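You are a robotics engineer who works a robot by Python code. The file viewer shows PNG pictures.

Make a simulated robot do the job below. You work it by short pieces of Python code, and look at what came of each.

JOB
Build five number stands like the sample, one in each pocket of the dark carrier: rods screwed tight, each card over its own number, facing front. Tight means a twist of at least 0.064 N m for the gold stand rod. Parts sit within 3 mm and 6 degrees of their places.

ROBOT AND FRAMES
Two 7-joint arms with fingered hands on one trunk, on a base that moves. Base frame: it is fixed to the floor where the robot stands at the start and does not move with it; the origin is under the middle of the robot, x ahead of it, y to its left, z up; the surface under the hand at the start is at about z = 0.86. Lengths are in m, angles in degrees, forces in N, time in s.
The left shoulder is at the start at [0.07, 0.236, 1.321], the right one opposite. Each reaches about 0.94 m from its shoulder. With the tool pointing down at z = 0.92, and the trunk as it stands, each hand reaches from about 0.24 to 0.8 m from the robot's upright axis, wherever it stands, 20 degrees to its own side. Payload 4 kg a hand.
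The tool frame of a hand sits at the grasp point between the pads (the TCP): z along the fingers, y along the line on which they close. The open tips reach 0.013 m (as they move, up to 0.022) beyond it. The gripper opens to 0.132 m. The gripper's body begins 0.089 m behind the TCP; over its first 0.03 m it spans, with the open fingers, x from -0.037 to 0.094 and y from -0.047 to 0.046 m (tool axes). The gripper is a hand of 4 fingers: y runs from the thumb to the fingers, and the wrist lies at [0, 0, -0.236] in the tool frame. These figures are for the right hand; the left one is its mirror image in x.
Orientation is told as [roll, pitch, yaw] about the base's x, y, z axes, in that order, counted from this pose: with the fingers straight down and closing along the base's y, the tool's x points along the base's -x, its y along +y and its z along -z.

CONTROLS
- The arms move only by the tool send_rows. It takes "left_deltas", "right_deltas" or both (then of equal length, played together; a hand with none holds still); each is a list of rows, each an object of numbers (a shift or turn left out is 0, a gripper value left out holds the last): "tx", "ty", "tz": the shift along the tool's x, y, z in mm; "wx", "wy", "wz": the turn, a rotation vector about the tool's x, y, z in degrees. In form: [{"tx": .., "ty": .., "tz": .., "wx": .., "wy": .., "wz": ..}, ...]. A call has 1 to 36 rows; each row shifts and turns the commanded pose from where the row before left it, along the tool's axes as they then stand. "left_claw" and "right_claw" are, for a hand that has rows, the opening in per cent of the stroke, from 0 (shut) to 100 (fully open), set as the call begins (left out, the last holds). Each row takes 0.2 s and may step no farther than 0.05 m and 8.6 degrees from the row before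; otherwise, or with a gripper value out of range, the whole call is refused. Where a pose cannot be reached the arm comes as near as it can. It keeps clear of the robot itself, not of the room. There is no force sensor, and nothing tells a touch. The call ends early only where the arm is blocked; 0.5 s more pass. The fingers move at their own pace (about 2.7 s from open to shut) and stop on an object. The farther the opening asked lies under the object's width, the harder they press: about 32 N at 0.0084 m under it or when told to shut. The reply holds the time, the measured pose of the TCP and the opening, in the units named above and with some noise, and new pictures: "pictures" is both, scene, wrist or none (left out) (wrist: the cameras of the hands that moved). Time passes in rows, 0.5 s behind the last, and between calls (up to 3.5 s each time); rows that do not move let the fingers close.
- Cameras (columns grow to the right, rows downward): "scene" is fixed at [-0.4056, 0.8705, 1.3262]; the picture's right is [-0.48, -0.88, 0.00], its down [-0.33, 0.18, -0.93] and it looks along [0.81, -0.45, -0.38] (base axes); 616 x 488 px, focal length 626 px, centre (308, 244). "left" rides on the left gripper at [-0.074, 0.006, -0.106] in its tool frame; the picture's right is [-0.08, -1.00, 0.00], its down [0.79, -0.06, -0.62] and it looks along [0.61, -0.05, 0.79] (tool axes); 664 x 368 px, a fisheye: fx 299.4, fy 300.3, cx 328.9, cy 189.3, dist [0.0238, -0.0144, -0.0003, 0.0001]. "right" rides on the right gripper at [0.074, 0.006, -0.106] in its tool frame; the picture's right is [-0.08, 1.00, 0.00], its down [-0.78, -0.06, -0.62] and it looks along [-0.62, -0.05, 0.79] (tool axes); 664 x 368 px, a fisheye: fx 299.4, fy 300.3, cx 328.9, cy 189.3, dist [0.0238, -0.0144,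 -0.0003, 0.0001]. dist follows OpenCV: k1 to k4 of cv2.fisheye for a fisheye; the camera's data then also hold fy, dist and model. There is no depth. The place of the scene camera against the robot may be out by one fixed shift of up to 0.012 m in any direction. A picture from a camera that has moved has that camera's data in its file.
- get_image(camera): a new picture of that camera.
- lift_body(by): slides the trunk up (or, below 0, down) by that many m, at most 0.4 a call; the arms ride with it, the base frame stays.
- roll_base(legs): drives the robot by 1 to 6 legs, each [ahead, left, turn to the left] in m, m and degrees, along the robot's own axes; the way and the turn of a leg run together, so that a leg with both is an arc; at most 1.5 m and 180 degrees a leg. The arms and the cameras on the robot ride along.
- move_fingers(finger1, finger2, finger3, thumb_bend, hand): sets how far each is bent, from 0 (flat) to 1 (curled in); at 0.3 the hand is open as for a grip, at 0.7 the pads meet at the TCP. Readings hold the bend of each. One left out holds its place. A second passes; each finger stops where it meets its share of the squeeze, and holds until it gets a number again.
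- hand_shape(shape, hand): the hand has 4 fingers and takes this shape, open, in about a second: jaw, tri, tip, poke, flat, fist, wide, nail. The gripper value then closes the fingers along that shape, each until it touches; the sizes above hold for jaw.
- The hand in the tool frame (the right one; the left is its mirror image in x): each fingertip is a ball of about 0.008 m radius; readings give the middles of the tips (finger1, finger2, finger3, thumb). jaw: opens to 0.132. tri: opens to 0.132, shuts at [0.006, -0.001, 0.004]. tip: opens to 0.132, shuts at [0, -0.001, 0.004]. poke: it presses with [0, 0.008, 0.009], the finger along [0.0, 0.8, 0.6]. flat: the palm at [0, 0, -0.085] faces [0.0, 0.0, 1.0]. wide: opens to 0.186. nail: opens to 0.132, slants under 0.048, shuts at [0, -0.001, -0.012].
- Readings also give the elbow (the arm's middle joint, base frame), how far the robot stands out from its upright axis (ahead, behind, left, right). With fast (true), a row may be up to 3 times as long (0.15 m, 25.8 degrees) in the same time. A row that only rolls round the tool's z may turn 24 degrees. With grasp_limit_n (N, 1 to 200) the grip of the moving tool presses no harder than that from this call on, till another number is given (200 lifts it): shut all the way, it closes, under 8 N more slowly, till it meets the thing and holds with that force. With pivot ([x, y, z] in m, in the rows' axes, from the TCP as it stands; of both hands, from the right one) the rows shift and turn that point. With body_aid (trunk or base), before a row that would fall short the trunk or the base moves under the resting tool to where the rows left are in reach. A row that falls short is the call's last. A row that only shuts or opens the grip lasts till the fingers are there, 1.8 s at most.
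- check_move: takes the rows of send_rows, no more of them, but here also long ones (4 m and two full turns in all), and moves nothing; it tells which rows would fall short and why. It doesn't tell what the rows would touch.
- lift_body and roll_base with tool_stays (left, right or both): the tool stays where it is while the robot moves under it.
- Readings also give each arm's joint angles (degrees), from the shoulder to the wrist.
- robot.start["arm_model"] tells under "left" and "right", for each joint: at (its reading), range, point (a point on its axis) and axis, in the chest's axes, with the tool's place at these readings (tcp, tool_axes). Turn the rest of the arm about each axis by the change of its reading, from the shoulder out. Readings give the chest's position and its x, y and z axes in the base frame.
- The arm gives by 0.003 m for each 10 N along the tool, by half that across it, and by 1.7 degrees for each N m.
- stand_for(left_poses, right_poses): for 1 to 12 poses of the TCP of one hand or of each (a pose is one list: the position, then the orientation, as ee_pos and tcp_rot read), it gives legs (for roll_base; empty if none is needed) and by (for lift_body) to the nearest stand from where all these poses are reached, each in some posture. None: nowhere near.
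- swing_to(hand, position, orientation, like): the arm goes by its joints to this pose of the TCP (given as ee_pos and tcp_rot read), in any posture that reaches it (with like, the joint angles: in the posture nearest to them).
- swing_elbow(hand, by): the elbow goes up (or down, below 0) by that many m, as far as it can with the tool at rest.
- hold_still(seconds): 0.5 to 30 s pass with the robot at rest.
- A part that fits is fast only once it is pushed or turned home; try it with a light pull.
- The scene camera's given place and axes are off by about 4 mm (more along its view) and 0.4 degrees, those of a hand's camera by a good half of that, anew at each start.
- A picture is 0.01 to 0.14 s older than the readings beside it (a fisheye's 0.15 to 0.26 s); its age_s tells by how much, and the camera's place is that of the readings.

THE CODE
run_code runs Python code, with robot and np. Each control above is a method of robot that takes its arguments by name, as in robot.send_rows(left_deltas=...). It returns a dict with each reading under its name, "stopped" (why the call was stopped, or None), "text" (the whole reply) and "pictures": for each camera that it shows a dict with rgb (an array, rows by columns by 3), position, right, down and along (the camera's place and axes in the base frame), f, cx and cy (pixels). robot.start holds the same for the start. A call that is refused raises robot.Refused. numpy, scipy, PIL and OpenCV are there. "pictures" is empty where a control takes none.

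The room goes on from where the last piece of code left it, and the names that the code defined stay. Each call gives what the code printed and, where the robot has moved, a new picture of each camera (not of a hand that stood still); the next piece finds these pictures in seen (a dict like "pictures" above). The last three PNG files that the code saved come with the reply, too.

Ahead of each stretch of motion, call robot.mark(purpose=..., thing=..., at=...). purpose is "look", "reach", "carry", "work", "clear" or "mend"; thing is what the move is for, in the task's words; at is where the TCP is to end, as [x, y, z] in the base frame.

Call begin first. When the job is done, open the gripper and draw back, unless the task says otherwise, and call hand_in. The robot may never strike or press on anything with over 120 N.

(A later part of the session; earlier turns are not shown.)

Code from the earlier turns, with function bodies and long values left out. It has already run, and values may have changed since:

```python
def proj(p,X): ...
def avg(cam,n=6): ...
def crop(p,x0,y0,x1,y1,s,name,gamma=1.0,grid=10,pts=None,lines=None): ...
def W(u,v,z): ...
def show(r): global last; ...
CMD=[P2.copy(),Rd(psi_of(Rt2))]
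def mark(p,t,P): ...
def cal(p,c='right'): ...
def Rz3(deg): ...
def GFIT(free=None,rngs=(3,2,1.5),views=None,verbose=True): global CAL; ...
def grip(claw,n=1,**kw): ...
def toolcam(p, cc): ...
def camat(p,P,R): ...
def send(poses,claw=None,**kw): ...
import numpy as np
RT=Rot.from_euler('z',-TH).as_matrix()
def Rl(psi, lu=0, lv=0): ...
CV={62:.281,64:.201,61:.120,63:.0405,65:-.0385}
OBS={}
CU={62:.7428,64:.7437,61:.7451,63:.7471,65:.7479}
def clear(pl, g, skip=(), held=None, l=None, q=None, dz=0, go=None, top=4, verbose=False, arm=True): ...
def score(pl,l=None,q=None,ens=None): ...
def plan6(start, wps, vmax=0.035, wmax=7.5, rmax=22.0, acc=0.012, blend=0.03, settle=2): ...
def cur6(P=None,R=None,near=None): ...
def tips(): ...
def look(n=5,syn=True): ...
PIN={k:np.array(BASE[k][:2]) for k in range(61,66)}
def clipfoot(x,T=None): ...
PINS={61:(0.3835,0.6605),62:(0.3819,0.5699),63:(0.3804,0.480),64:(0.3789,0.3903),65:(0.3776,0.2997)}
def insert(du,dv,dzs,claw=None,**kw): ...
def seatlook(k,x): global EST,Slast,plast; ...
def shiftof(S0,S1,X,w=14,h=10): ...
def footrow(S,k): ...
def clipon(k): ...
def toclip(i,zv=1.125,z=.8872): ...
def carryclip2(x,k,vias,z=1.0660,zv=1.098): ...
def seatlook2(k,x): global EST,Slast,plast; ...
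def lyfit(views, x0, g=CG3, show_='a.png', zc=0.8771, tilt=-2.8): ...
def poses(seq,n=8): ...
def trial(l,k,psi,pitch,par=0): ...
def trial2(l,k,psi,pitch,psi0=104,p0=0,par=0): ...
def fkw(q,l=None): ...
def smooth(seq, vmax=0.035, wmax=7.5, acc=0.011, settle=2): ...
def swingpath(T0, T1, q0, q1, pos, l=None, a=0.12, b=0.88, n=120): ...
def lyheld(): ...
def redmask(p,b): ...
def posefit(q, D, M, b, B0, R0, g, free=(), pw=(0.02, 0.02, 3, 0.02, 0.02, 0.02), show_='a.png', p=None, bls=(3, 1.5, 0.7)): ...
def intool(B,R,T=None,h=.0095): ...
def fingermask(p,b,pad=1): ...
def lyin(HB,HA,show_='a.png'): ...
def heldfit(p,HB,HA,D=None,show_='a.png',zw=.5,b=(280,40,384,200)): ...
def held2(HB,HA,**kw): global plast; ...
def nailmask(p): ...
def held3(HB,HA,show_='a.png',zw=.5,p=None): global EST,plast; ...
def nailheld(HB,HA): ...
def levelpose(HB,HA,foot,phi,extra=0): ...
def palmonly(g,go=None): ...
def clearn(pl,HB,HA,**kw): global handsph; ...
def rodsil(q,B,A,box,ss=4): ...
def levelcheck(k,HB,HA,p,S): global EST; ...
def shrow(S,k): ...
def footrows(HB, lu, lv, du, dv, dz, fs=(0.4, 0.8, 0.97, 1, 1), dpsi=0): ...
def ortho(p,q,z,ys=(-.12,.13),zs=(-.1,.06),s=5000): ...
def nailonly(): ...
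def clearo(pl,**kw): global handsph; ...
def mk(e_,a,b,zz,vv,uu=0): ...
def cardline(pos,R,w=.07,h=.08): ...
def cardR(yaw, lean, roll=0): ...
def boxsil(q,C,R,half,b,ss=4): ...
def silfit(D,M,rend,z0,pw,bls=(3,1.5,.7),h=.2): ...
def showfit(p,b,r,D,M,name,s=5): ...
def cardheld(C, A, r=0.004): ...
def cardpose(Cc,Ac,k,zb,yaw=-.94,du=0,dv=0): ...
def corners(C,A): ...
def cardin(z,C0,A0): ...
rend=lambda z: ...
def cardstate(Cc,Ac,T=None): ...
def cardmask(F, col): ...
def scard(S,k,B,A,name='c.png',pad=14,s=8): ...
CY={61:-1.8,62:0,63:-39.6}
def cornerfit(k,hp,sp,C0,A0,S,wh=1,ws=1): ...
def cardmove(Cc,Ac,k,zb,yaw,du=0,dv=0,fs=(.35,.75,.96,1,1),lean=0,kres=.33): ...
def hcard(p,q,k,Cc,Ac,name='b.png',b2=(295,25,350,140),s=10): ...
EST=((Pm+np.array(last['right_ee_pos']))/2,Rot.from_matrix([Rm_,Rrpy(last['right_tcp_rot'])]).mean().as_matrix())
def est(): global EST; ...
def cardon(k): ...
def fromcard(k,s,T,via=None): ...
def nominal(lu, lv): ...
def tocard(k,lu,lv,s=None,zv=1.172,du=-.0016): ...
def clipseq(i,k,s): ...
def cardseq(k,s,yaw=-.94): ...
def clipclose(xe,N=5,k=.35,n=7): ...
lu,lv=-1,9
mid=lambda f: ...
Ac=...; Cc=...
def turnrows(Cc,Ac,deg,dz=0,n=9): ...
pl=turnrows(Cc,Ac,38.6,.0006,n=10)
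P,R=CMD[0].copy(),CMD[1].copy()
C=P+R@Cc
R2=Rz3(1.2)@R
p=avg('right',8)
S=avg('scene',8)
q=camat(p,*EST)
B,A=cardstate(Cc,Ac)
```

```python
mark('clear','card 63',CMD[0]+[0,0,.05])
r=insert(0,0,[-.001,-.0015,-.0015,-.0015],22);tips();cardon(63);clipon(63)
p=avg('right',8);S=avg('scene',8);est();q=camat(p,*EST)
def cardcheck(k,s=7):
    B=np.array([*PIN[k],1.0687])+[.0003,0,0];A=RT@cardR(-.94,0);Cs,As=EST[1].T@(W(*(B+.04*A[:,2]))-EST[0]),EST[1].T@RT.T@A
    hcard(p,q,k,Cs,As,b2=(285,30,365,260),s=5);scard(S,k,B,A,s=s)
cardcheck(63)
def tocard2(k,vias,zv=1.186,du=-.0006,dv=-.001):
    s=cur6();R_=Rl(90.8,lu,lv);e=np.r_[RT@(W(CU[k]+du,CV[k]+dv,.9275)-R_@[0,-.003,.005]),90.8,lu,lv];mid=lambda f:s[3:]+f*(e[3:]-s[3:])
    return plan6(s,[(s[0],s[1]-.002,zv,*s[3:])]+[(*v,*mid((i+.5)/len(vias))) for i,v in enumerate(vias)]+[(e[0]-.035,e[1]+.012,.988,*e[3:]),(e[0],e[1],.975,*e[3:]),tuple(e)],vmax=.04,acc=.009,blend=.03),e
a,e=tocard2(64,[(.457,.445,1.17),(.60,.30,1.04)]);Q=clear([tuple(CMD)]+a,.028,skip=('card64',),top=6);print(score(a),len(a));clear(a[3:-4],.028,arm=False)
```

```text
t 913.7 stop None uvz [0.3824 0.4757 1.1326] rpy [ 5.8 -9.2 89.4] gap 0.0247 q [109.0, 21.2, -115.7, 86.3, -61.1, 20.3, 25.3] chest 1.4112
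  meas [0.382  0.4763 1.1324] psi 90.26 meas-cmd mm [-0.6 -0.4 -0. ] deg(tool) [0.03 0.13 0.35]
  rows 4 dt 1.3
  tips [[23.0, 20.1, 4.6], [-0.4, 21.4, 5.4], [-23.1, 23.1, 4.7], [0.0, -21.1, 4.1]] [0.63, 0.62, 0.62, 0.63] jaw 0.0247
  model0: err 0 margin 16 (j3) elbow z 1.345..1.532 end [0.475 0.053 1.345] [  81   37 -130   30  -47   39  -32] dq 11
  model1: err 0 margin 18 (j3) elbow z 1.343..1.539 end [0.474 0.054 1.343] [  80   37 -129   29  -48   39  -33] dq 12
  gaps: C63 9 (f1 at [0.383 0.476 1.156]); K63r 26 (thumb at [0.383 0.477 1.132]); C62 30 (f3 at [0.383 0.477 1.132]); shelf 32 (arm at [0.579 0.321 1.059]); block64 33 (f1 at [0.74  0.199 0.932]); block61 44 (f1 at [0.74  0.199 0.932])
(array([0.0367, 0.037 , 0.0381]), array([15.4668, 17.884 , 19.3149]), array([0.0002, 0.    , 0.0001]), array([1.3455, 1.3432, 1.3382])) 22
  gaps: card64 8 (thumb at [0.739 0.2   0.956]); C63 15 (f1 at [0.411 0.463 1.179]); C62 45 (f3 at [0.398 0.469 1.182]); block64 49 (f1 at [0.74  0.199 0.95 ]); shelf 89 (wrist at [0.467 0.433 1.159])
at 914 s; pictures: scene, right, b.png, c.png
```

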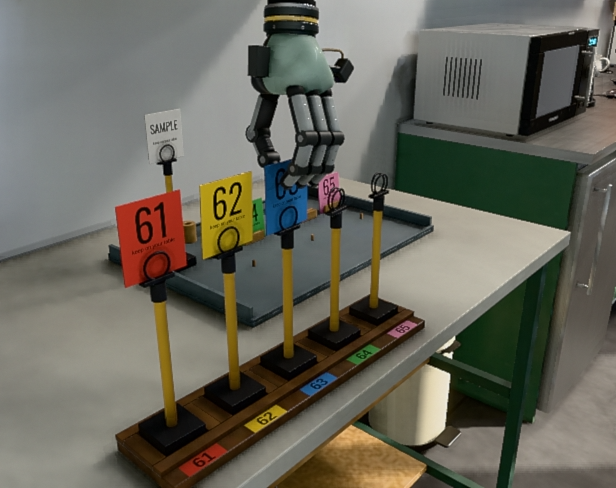

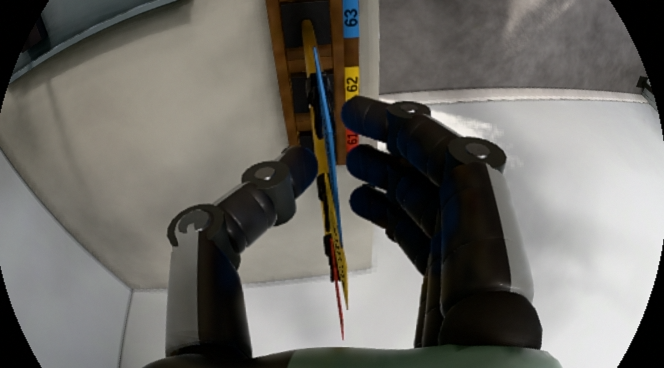

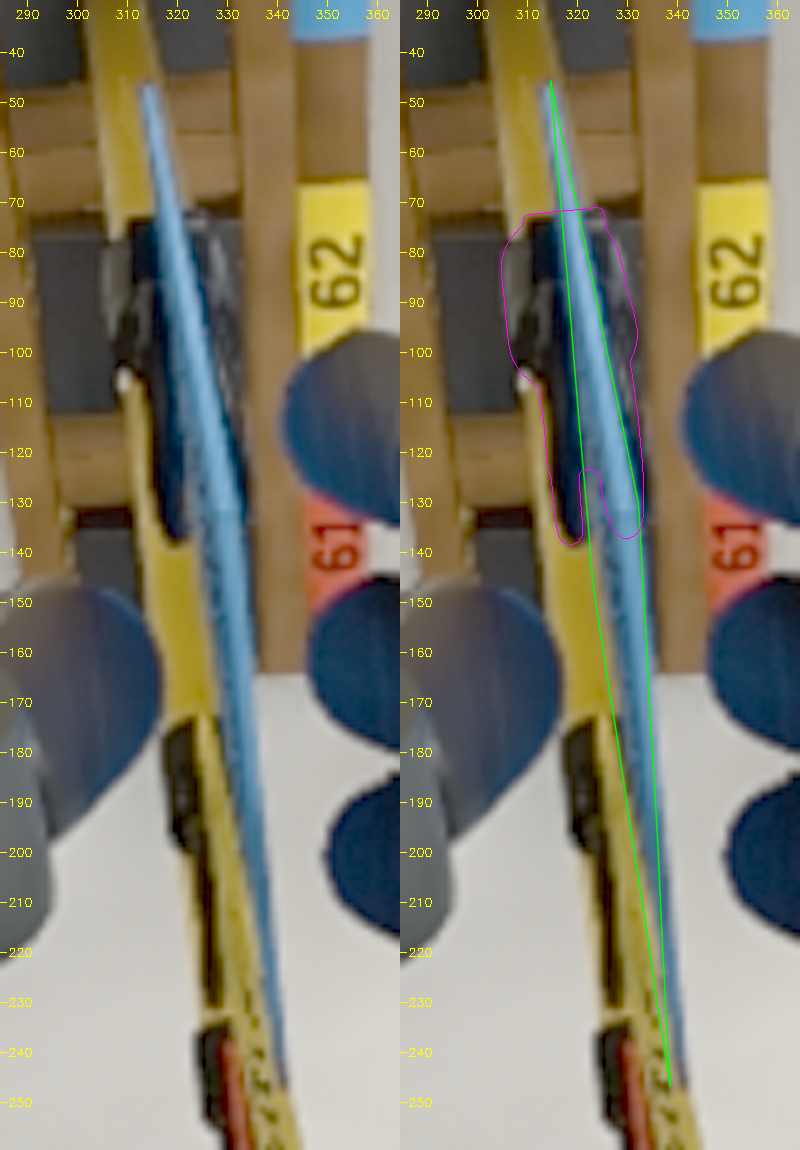

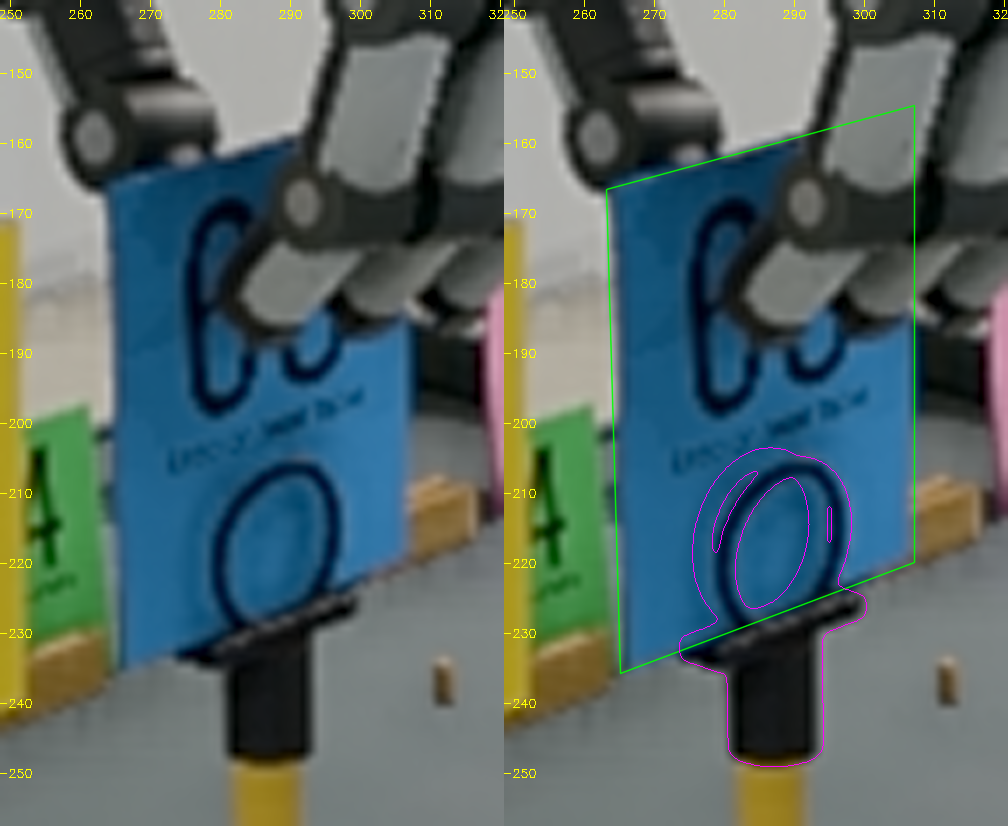

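```python
a,e=tocard2(64,[(.457,.445,1.17),(.60,.30,1.04)],du=.0002)
mark('reach','card 64',a[-1][0])
r=send(a);tips()
p,q=look(8);crop(p,280,30,360,260,5,'a.png',gamma=.8);
```

```text
t 919.3 stop None uvz [0.7398 0.1982 0.9314] rpy [ 1.1 -9.  90.7] gap 0.0292 q [80.8, 37.4, -128.3, 30.5, -48.8, 38.0, -33.3] chest 1.4086
  meas [0.7406 0.1995 0.9294] psi 90.72 meas-cmd mm [-0.4  0.3 -3.1] deg(tool) [-0.05 -0.06  0.16]
  rows 22 dt 5.6
  tips [[22.8, 22.0, 4.6], [-0.3, 23.2, 5.4], [-23.3, 23.2, 4.5], [0.1, -24.2, 3.8]] [0.61, 0.61, 0.61, 0.62] jaw 0.0292
at 919 s; pictures: scene, right, a.png
```

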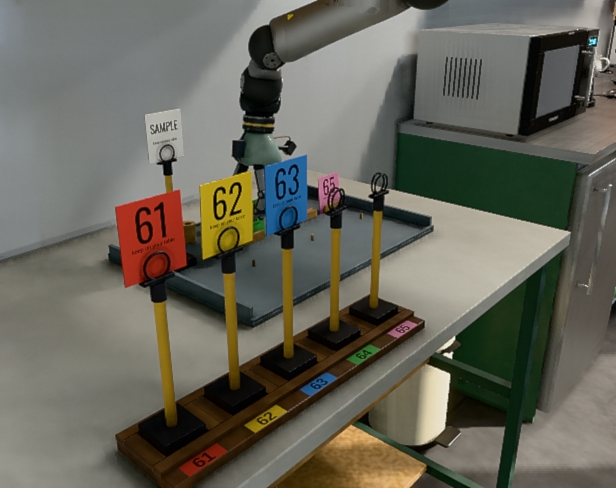

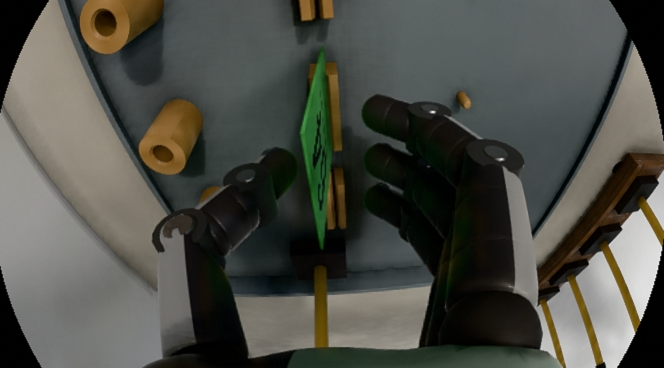

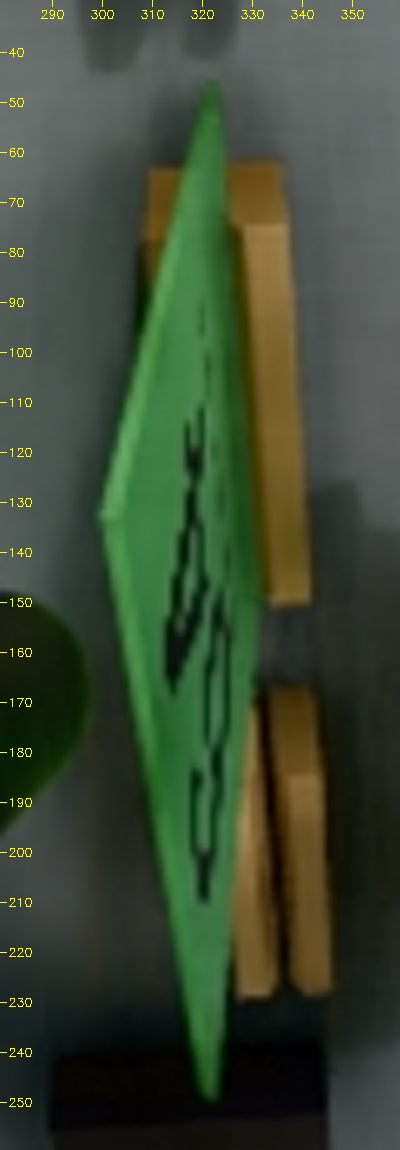

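```python
r=grip(0,2,grasp_limit_n=10);tips();p,q=look(6);crop(p,280,30,360,260,5,'a.png',gamma=.8)
yp=1000*(last['right_fingertips'][1][1]+last['right_fingertips'][3][1])/2;print(yp)
Cc,Ac=nominal(lu,lv);Cc=Cc+[0,(yp+3.2)*.0008,-.0005]
T=cardpose(Cc,Ac,64,1.106,yaw=4.5);s=cur6();print(np.round(cur6(*T),4))
b=fromcard(64,s,T,[(.70,.21,.998),(.58,.31,1.06),(.445,.38,1.176)])
Q=clear([tuple(CMD)]+b,.002,skip=('card64','block64','trayfloor','table'),held=cardheld(Cc,Ac),top=6);print(score(b),len(b))
```

```text
t 921.2 stop None uvz [0.7397 0.1983 0.9314] rpy [ 1.1 -9.  90.7] gap 0.0 q [80.8, 37.4, -128.4, 30.4, -48.9, 38.0, -33.3] chest 1.4086
  meas [0.7404 0.1995 0.9294] psi 90.73 meas-cmd mm [-0.3  0.4 -2.5] deg(tool) [-0.03 -0.04  0.13]
  rows 2 dt 1.9
  tips [[23.1, 5.6, 5.7], [0.4, 7.5, 5.2], [-23.2, 7.7, 4.6], [-0.4, -7.8, 4.4]] [0.7, 0.7, 0.7, 0.7] jaw 0.0
-0.14999999999999997
[ 0.3811  0.3873  1.1687 95.0991 -5.0597  8.6112]
  model0: err 0 margin 10 (j5) elbow z 1.340..1.510 end [0.467 0.058 1.51 ] [ 112   36 -108  104  -71   16   22] dq 11
  model1: err 0 margin 14 (j5) elbow z 1.341..1.519 end [0.464 0.058 1.519] [ 114   35 -111  105  -68   17   23] dq 11
  gaps: K64r 8 (HELD at [0.381 0.387 1.169]); block61 18 (HELD at [0.741 0.199 0.931]); C63 19 (HELD at [0.381 0.387 1.169]); block62 19 (HELD at [0.741 0.199 0.935]); shelf 32 (arm at [0.542 0.329 1.092]); K64s 37 (HELD at [0.381 0.387 1.169])
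(array([0.0346, 0.0341, 0.0339]), array([ 9.8727, 14.3002, 17.6763]), array([0.0001, 0.    , 0.    ]), array([1.5102, 1.5185, 1.5274])) 21
at 921 s; pictures: scene, right, a.png
```

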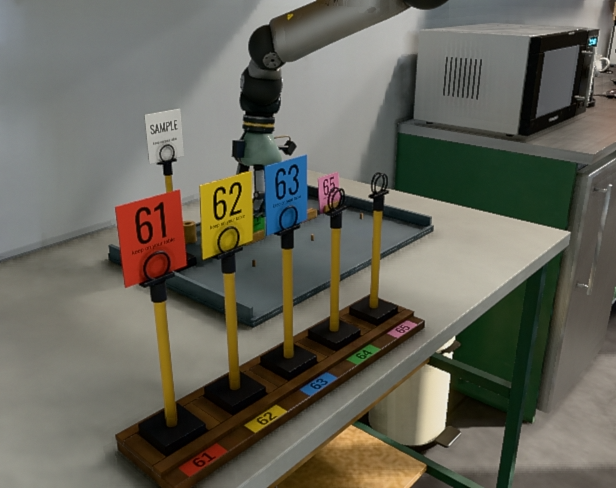

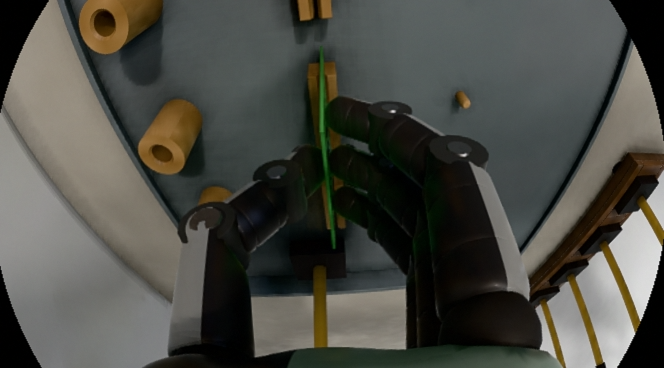

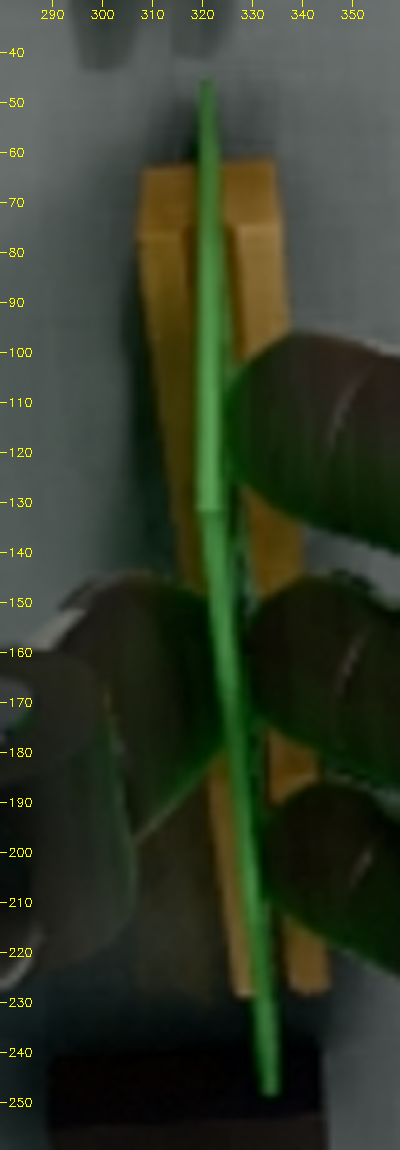

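```python
Cc,Ac=nominal(lu,lv);Cc=Cc+[0,.0013,-.0005];print(np.round(proj(toolcam(p,CAL['right']),corners(Cc,Ac)),1))
T=cardpose(Cc,Ac,64,1.106,yaw=4.5)
b=fromcard(64,s,T,[(.70,.21,.998),(.58,.31,1.06),(.445,.38,1.176)])
mark('carry','card 64',T[0]-[0,0,.037])
r=send(b);tips();OBS.pop('card64')
p,q=look(8);S=avg('scene',8)
B,A=cardstate(Cc,Ac);hcard(p,q,64,Cc,Ac,b2=(290,30,355,260),s=5);scard(S,64,B,A,s=9);
```

```text
[[314.1  43.9]
 [325.4 128.4]
 [335.  247.4]
 [323.2 144.6]]
t 926.3 stop None uvz [0.3791 0.3855 1.17  ] rpy [ 4.4 -9.1 94.6] gap 0.0 q [113.1, 36.0, -109.5, 105.6, -69.0, 17.0, 23.2] chest 1.4085
  meas [0.3786 0.3865 1.17  ] psi 95.3 meas-cmd mm [-1.4 -0.6  1.3] deg(tool) [-0.12 -0.18  0.16]
  rows 21 dt 5.1
  tips [[23.1, 5.6, 5.7], [-0.5, 6.7, 5.1], [-23.2, 7.7, 4.6], [-0.2, -7.1, 2.4]] [0.71, 0.7, 0.7, 0.7] jaw 0.0
  bottom middle [0.38   0.387  1.1073] lean 0.12 roll -0.12 yaw 4.35
at 926 s; pictures: scene, right, b.png, c.png
```

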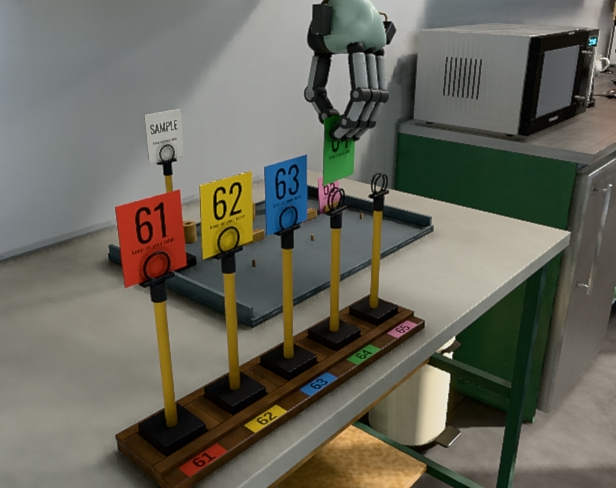

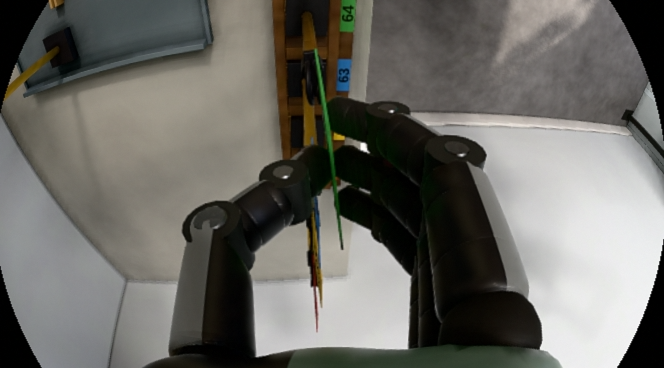

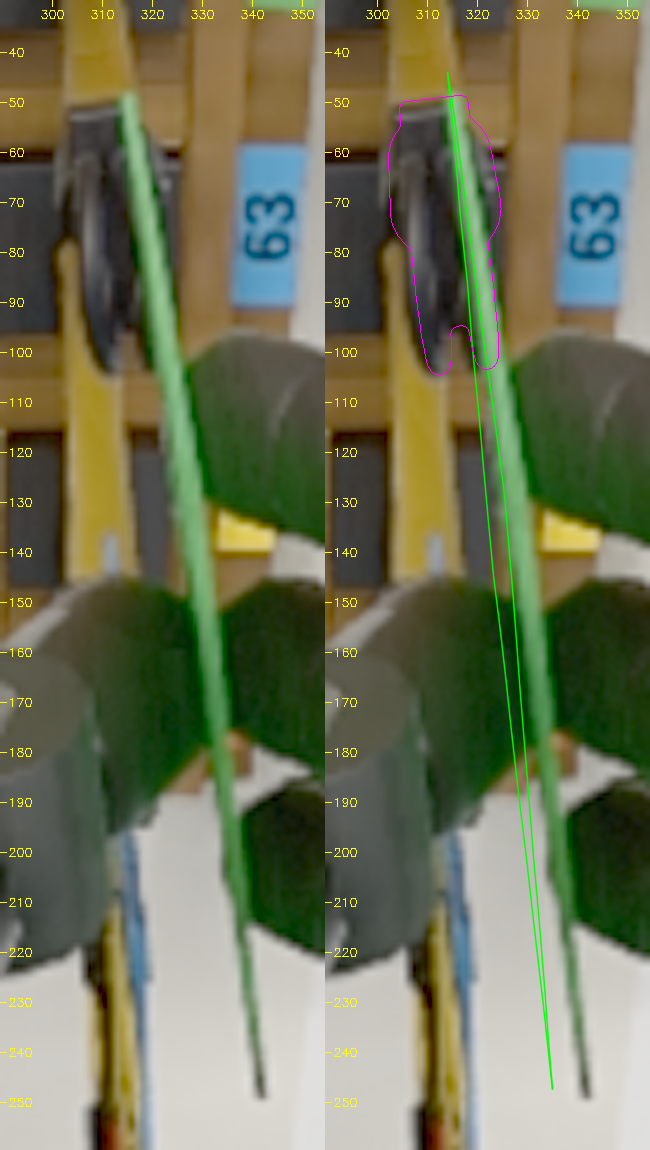

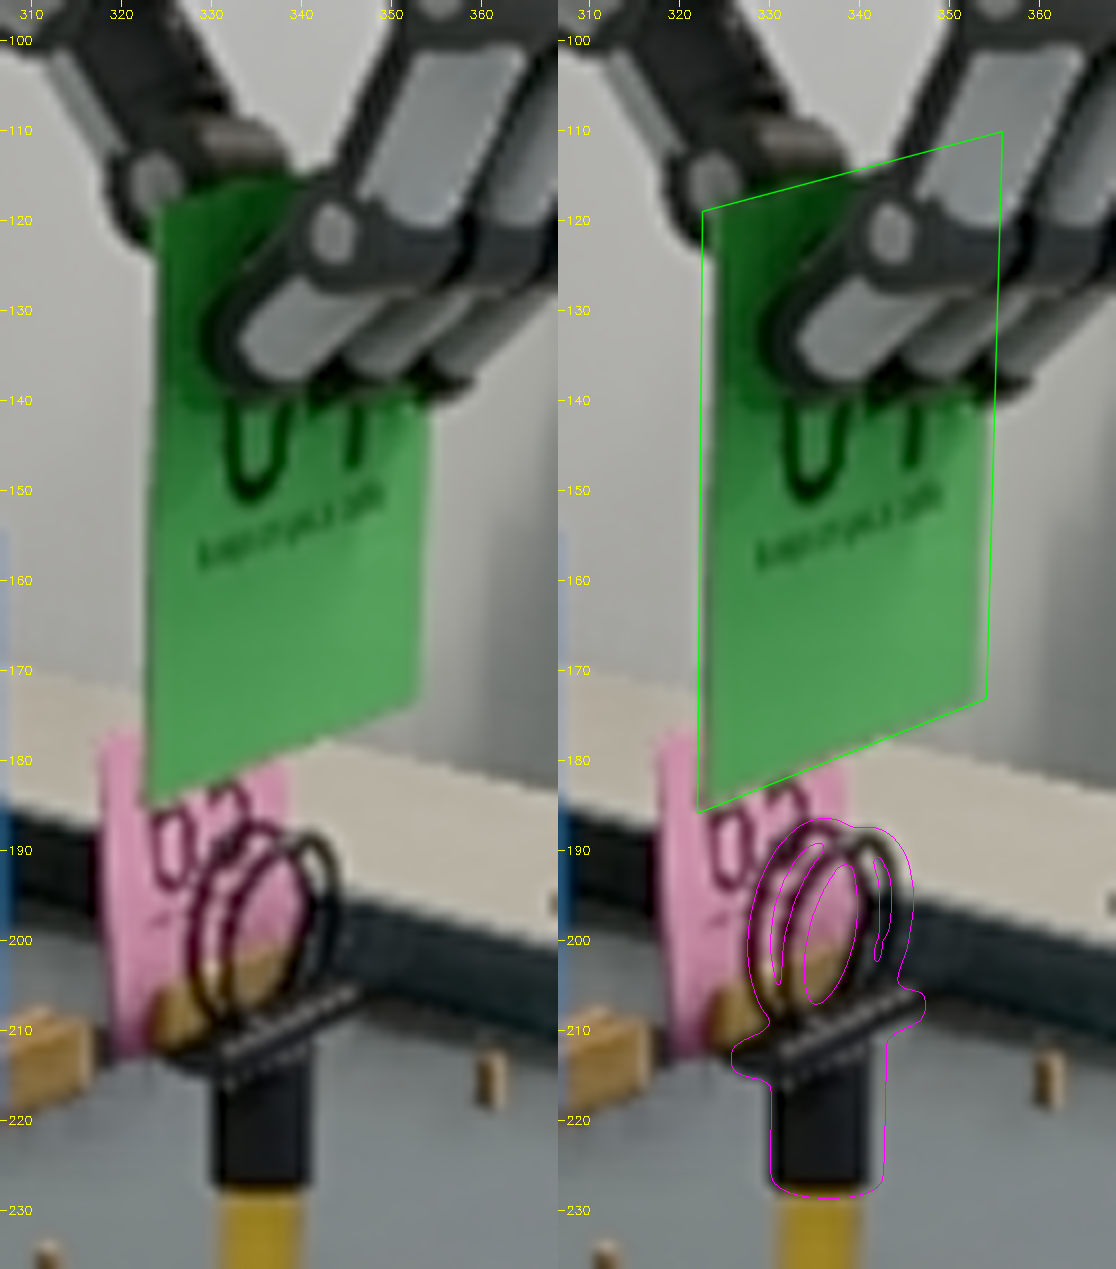

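```python
qs=cal(S,'scene')
for k,px in ((64,-.8),(65,-.8),(62,-.7)):
    X=W(*PINS[k],1.06);d=np.array(qs['right'])*[1,1,0];d/=np.linalg.norm(d);g=(proj(qs,X+.001*d)-proj(qs,X))[0];PINS[k]=tuple(np.array(PINS[k])+(RT@d)[:2]*.001*px/g)
Cc,Ac=cornerfit(64,{0:(315,47.8),1:(328.3,132),2:(342,249.3)},{2:(324.2,118.8),3:(322.8,185.4),0:(352.8,173.5)},Cc,Ac,S)
B,A=cardstate(Cc,Ac);print(PIN[64])
pl=cardmove(Cc,Ac,64,1.1005,5.6,.0003,.0003);print(np.round(cur6(*pl[-1]),4))
r=send(pl)
p,q=look(8);S=avg('scene',8)
B,A=cardstate(Cc,Ac);hcard(p,q,64,Cc,Ac,b2=(290,30,345,140),s=10);scard(S,64,B,A,s=9);
```

```text
z [-1.5   1.95 -0.24  0.5  -0.35  2.06  0.07] res [ 0.1 -0.4 -0.  -0.2  0.2  0.3 -0.8 -0.2 -0.7  0.5 -0.1 -0.3]
  bottom middle [0.3783 0.3888 1.1079] lean -0.18 roll -0.65 yaw 6.41
[0.3813 0.388 ]
[ 0.3834  0.3873  1.1615 94.2011 -5.1523  8.0756]
t 927.5 stop None uvz [0.3833 0.3877 1.1625] rpy [ 4.7 -8.5 93.9] gap 0.0 q [112.2, 35.4, -110.0, 104.3, -69.0, 16.8, 23.2] chest 1.4085
  meas [0.3823 0.3879 1.1613] psi 94.49 meas-cmd mm [-1.1  0.6 -0.1] deg(tool) [-0.09  0.    0.06]
  rows 5 dt 1.2
  bottom middle [0.382  0.3898 1.0998] lean 0.03 roll 0.06 yaw 5.71
at 928 s; pictures: scene, right, b.png, c.png
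```

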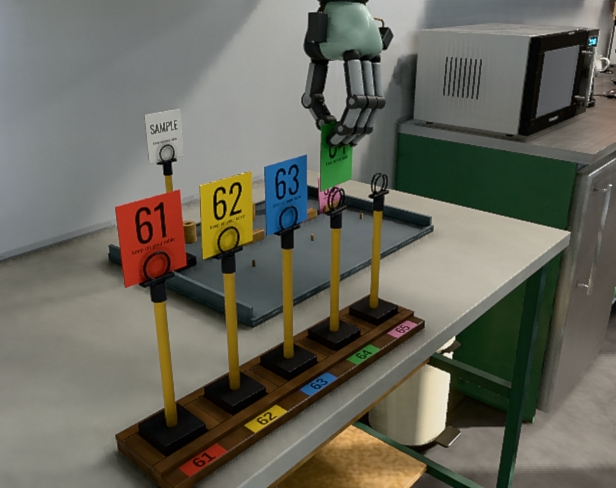

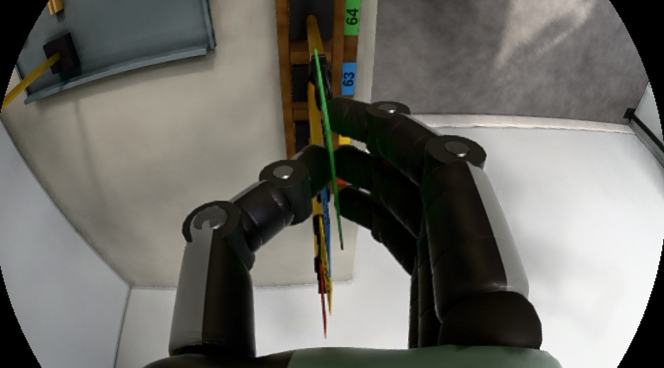

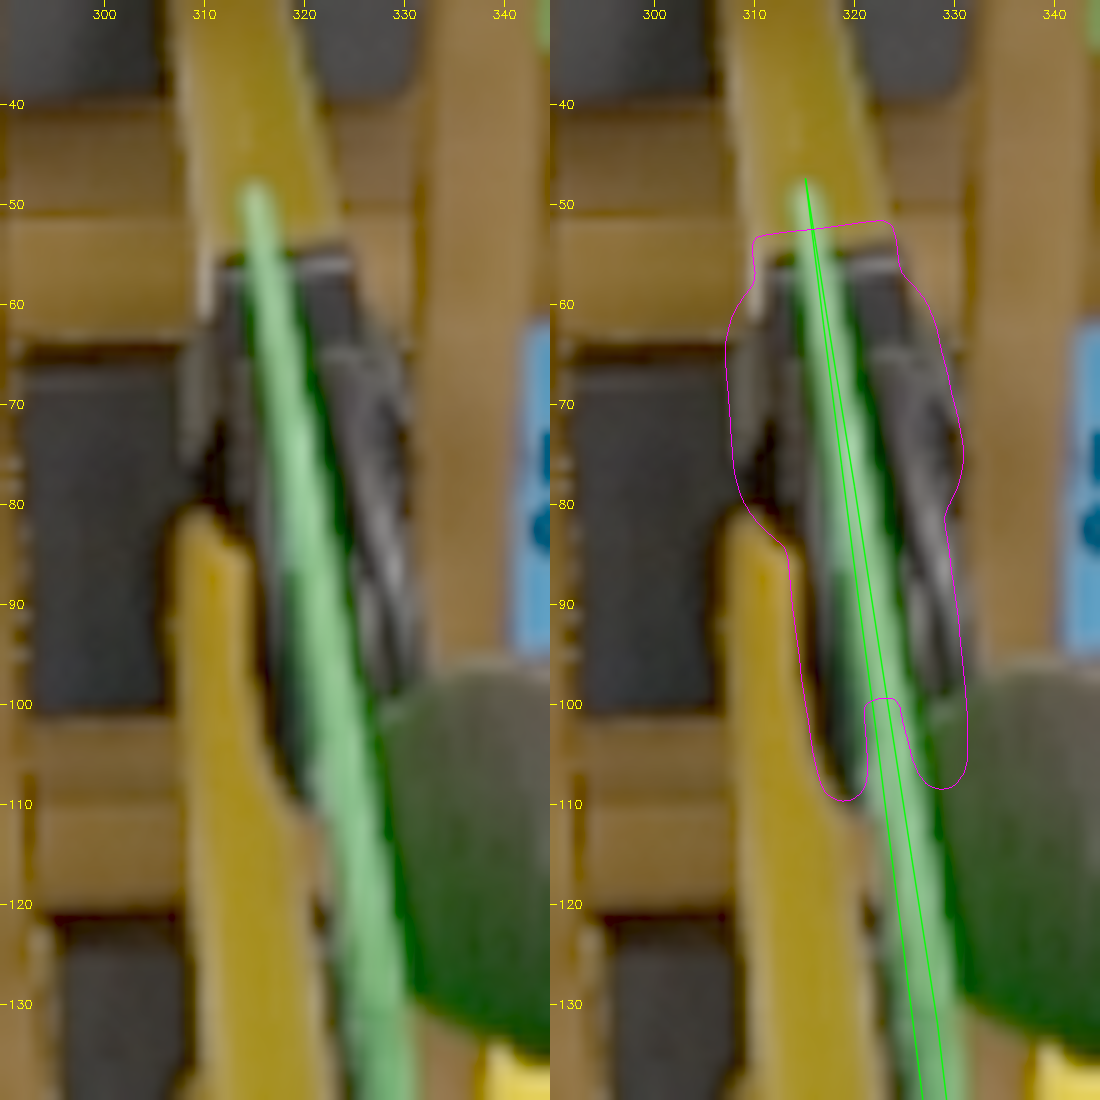

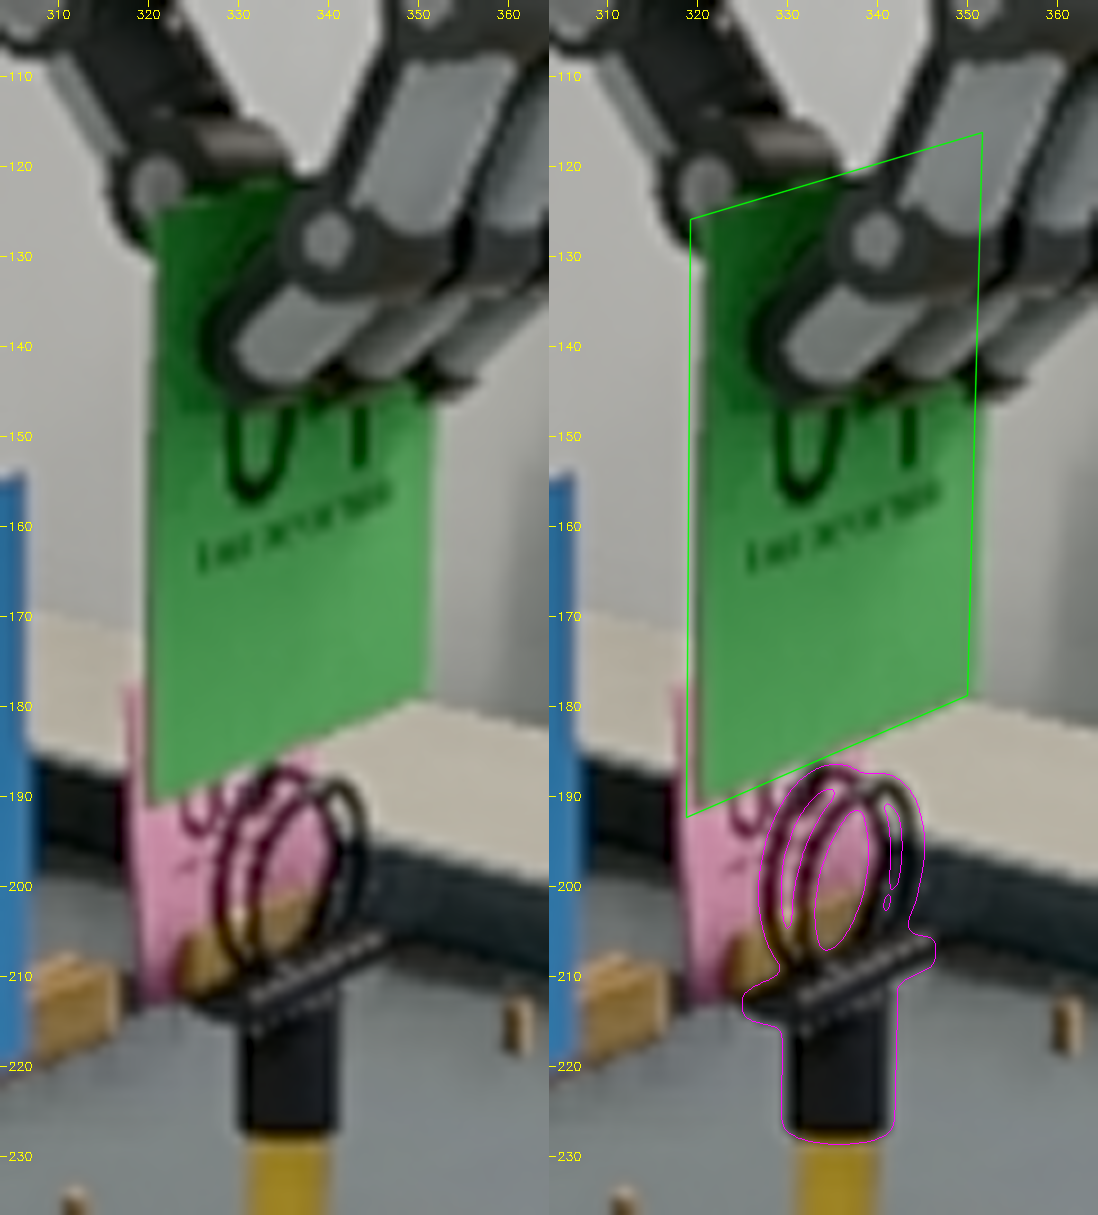

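```python
mark('work','card 64',CMD[0]-[0,0,.031])
r=insert(-.0012,-.0003,[.001,.005,.011,.017,.023,.028,.0298,.030]);tips()
p=avg('right',8);S=avg('scene',8);est();q=camat(p,*EST)
B,A=cardstate(Cc,Ac);hcard(p,q,64,Cc,Ac,b2=(295,35,345,145),s=11);scard(S,64,B,A,s=9);print(footrow(S,64))
```

```text
t 929.5 stop None uvz [0.3813 0.3854 1.1312] rpy [ 4.7 -8.5 93.9] gap 0.0 q [109.0, 35.5, -110.9, 104.5, -67.0, 13.6, 23.0] chest 1.4085
  meas [0.3823 0.3867 1.1312] psi 94.45 meas-cmd mm [ 0.2 -0.4 -0.5] deg(tool) [0.03 0.13 0.08]
  rows 8 dt 2.0
  tips [[23.1, 5.6, 5.7], [-0.5, 6.7, 5.1], [-23.2, 7.7, 4.6], [1.3, -7.2, 3.9]] [0.71, 0.7, 0.7, 0.7] jaw 0.0
  bottom middle [0.3811 0.388  1.069 ] lean -0.02 roll 0.11 yaw 5.69
1.55
at 930 s; pictures: scene, right, b.png, c.png
```

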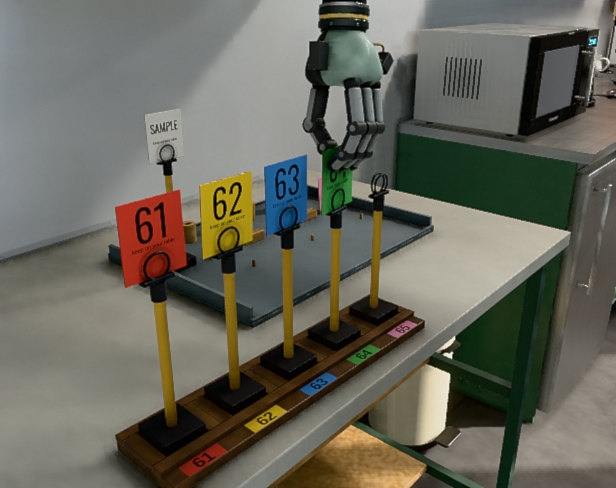

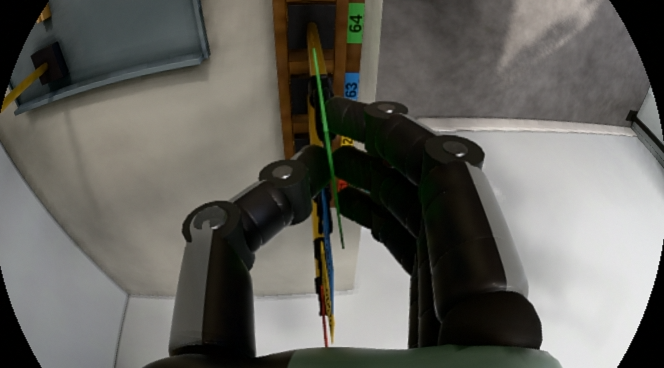

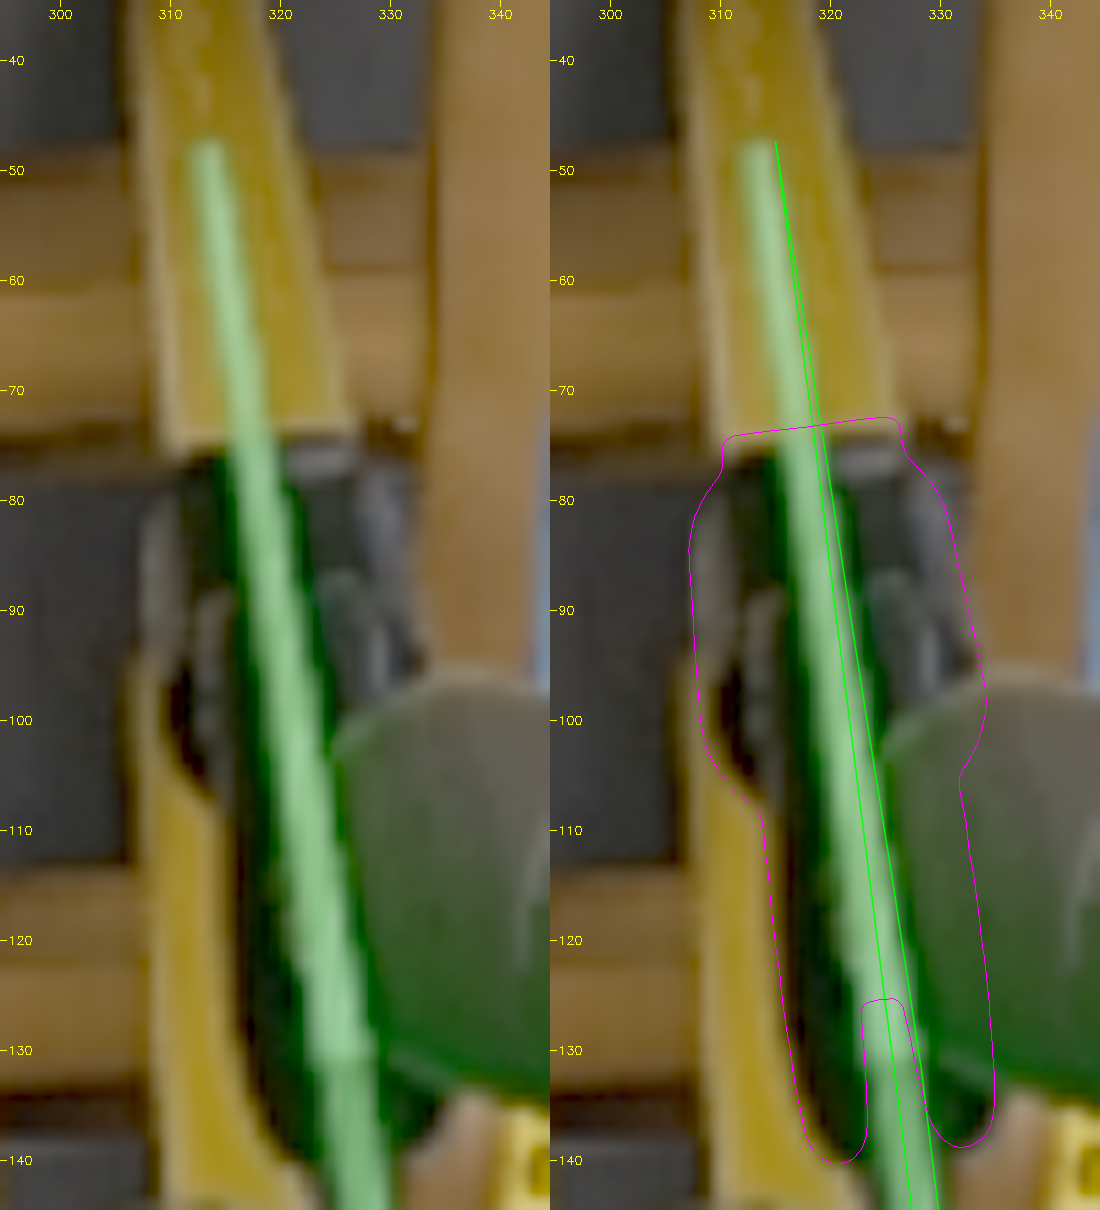

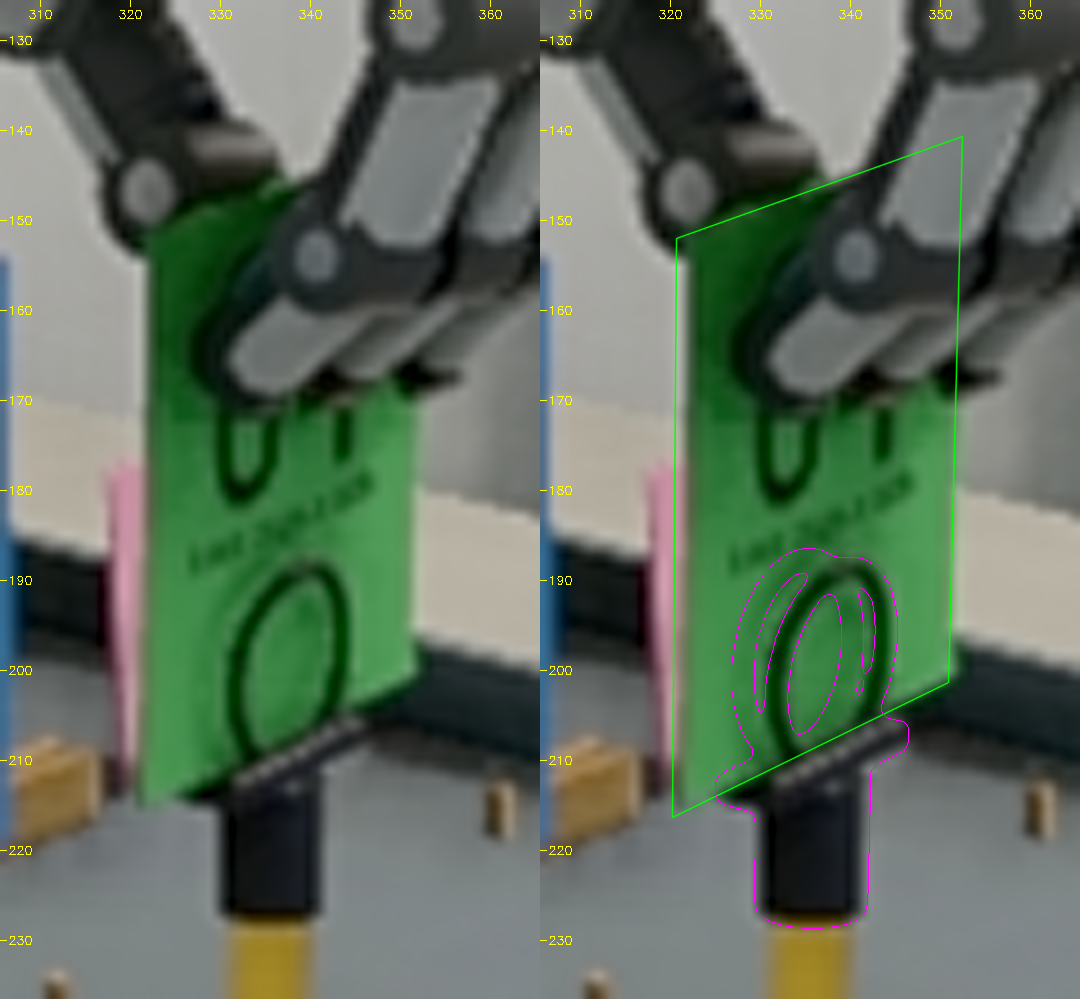

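```python
pl=[(P_+W(0,.0005,0),R_) for P_,R_ in turnrows(Cc,Ac,-8.4,.0003,n=4)[:-1]];pl+=[(pl[-1][0]-[0,0,z],pl[-1][1]) for z in(.0012,.0026,.0026)]
r=send(pl);tips();CY[64]=-.5
p=avg('right',8);S=avg('scene',8);est();q=camat(p,*EST)
B,A=cardstate(Cc,Ac);hcard(p,q,64,Cc,Ac,b2=(295,35,355,260),s=5);scard(S,64,B,A,s=9);print(footrow(S,64));crop(p,295,35,345,145,11,'a.png',gamma=.45);
```

```text
t 931.0 stop None uvz [0.3815 0.3853 1.1319] rpy [ 4.7 -8.3 85.5] gap 0.0 q [108.3, 35.7, -109.7, 105.2, -67.8, 11.6, 31.7] chest 1.4086
  meas [0.3821 0.3861 1.1317] psi 86.07 meas-cmd mm [ 0.4 -1.4  2.4] deg(tool) [0.   0.2  0.06]
  rows 7 dt 1.5
  tips [[23.1, 5.6, 5.7], [-0.5, 6.7, 5.1], [-23.2, 7.7, 4.6], [1.3, -7.2, 3.9]] [0.71, 0.7, 0.7, 0.7] jaw 0.0
  bottom middle [0.3813 0.3876 1.0697] lean 0.02 roll 0.25 yaw -2.69
1.55
at 931 s; pictures: scene, right, b.png, c.png, a.png
```

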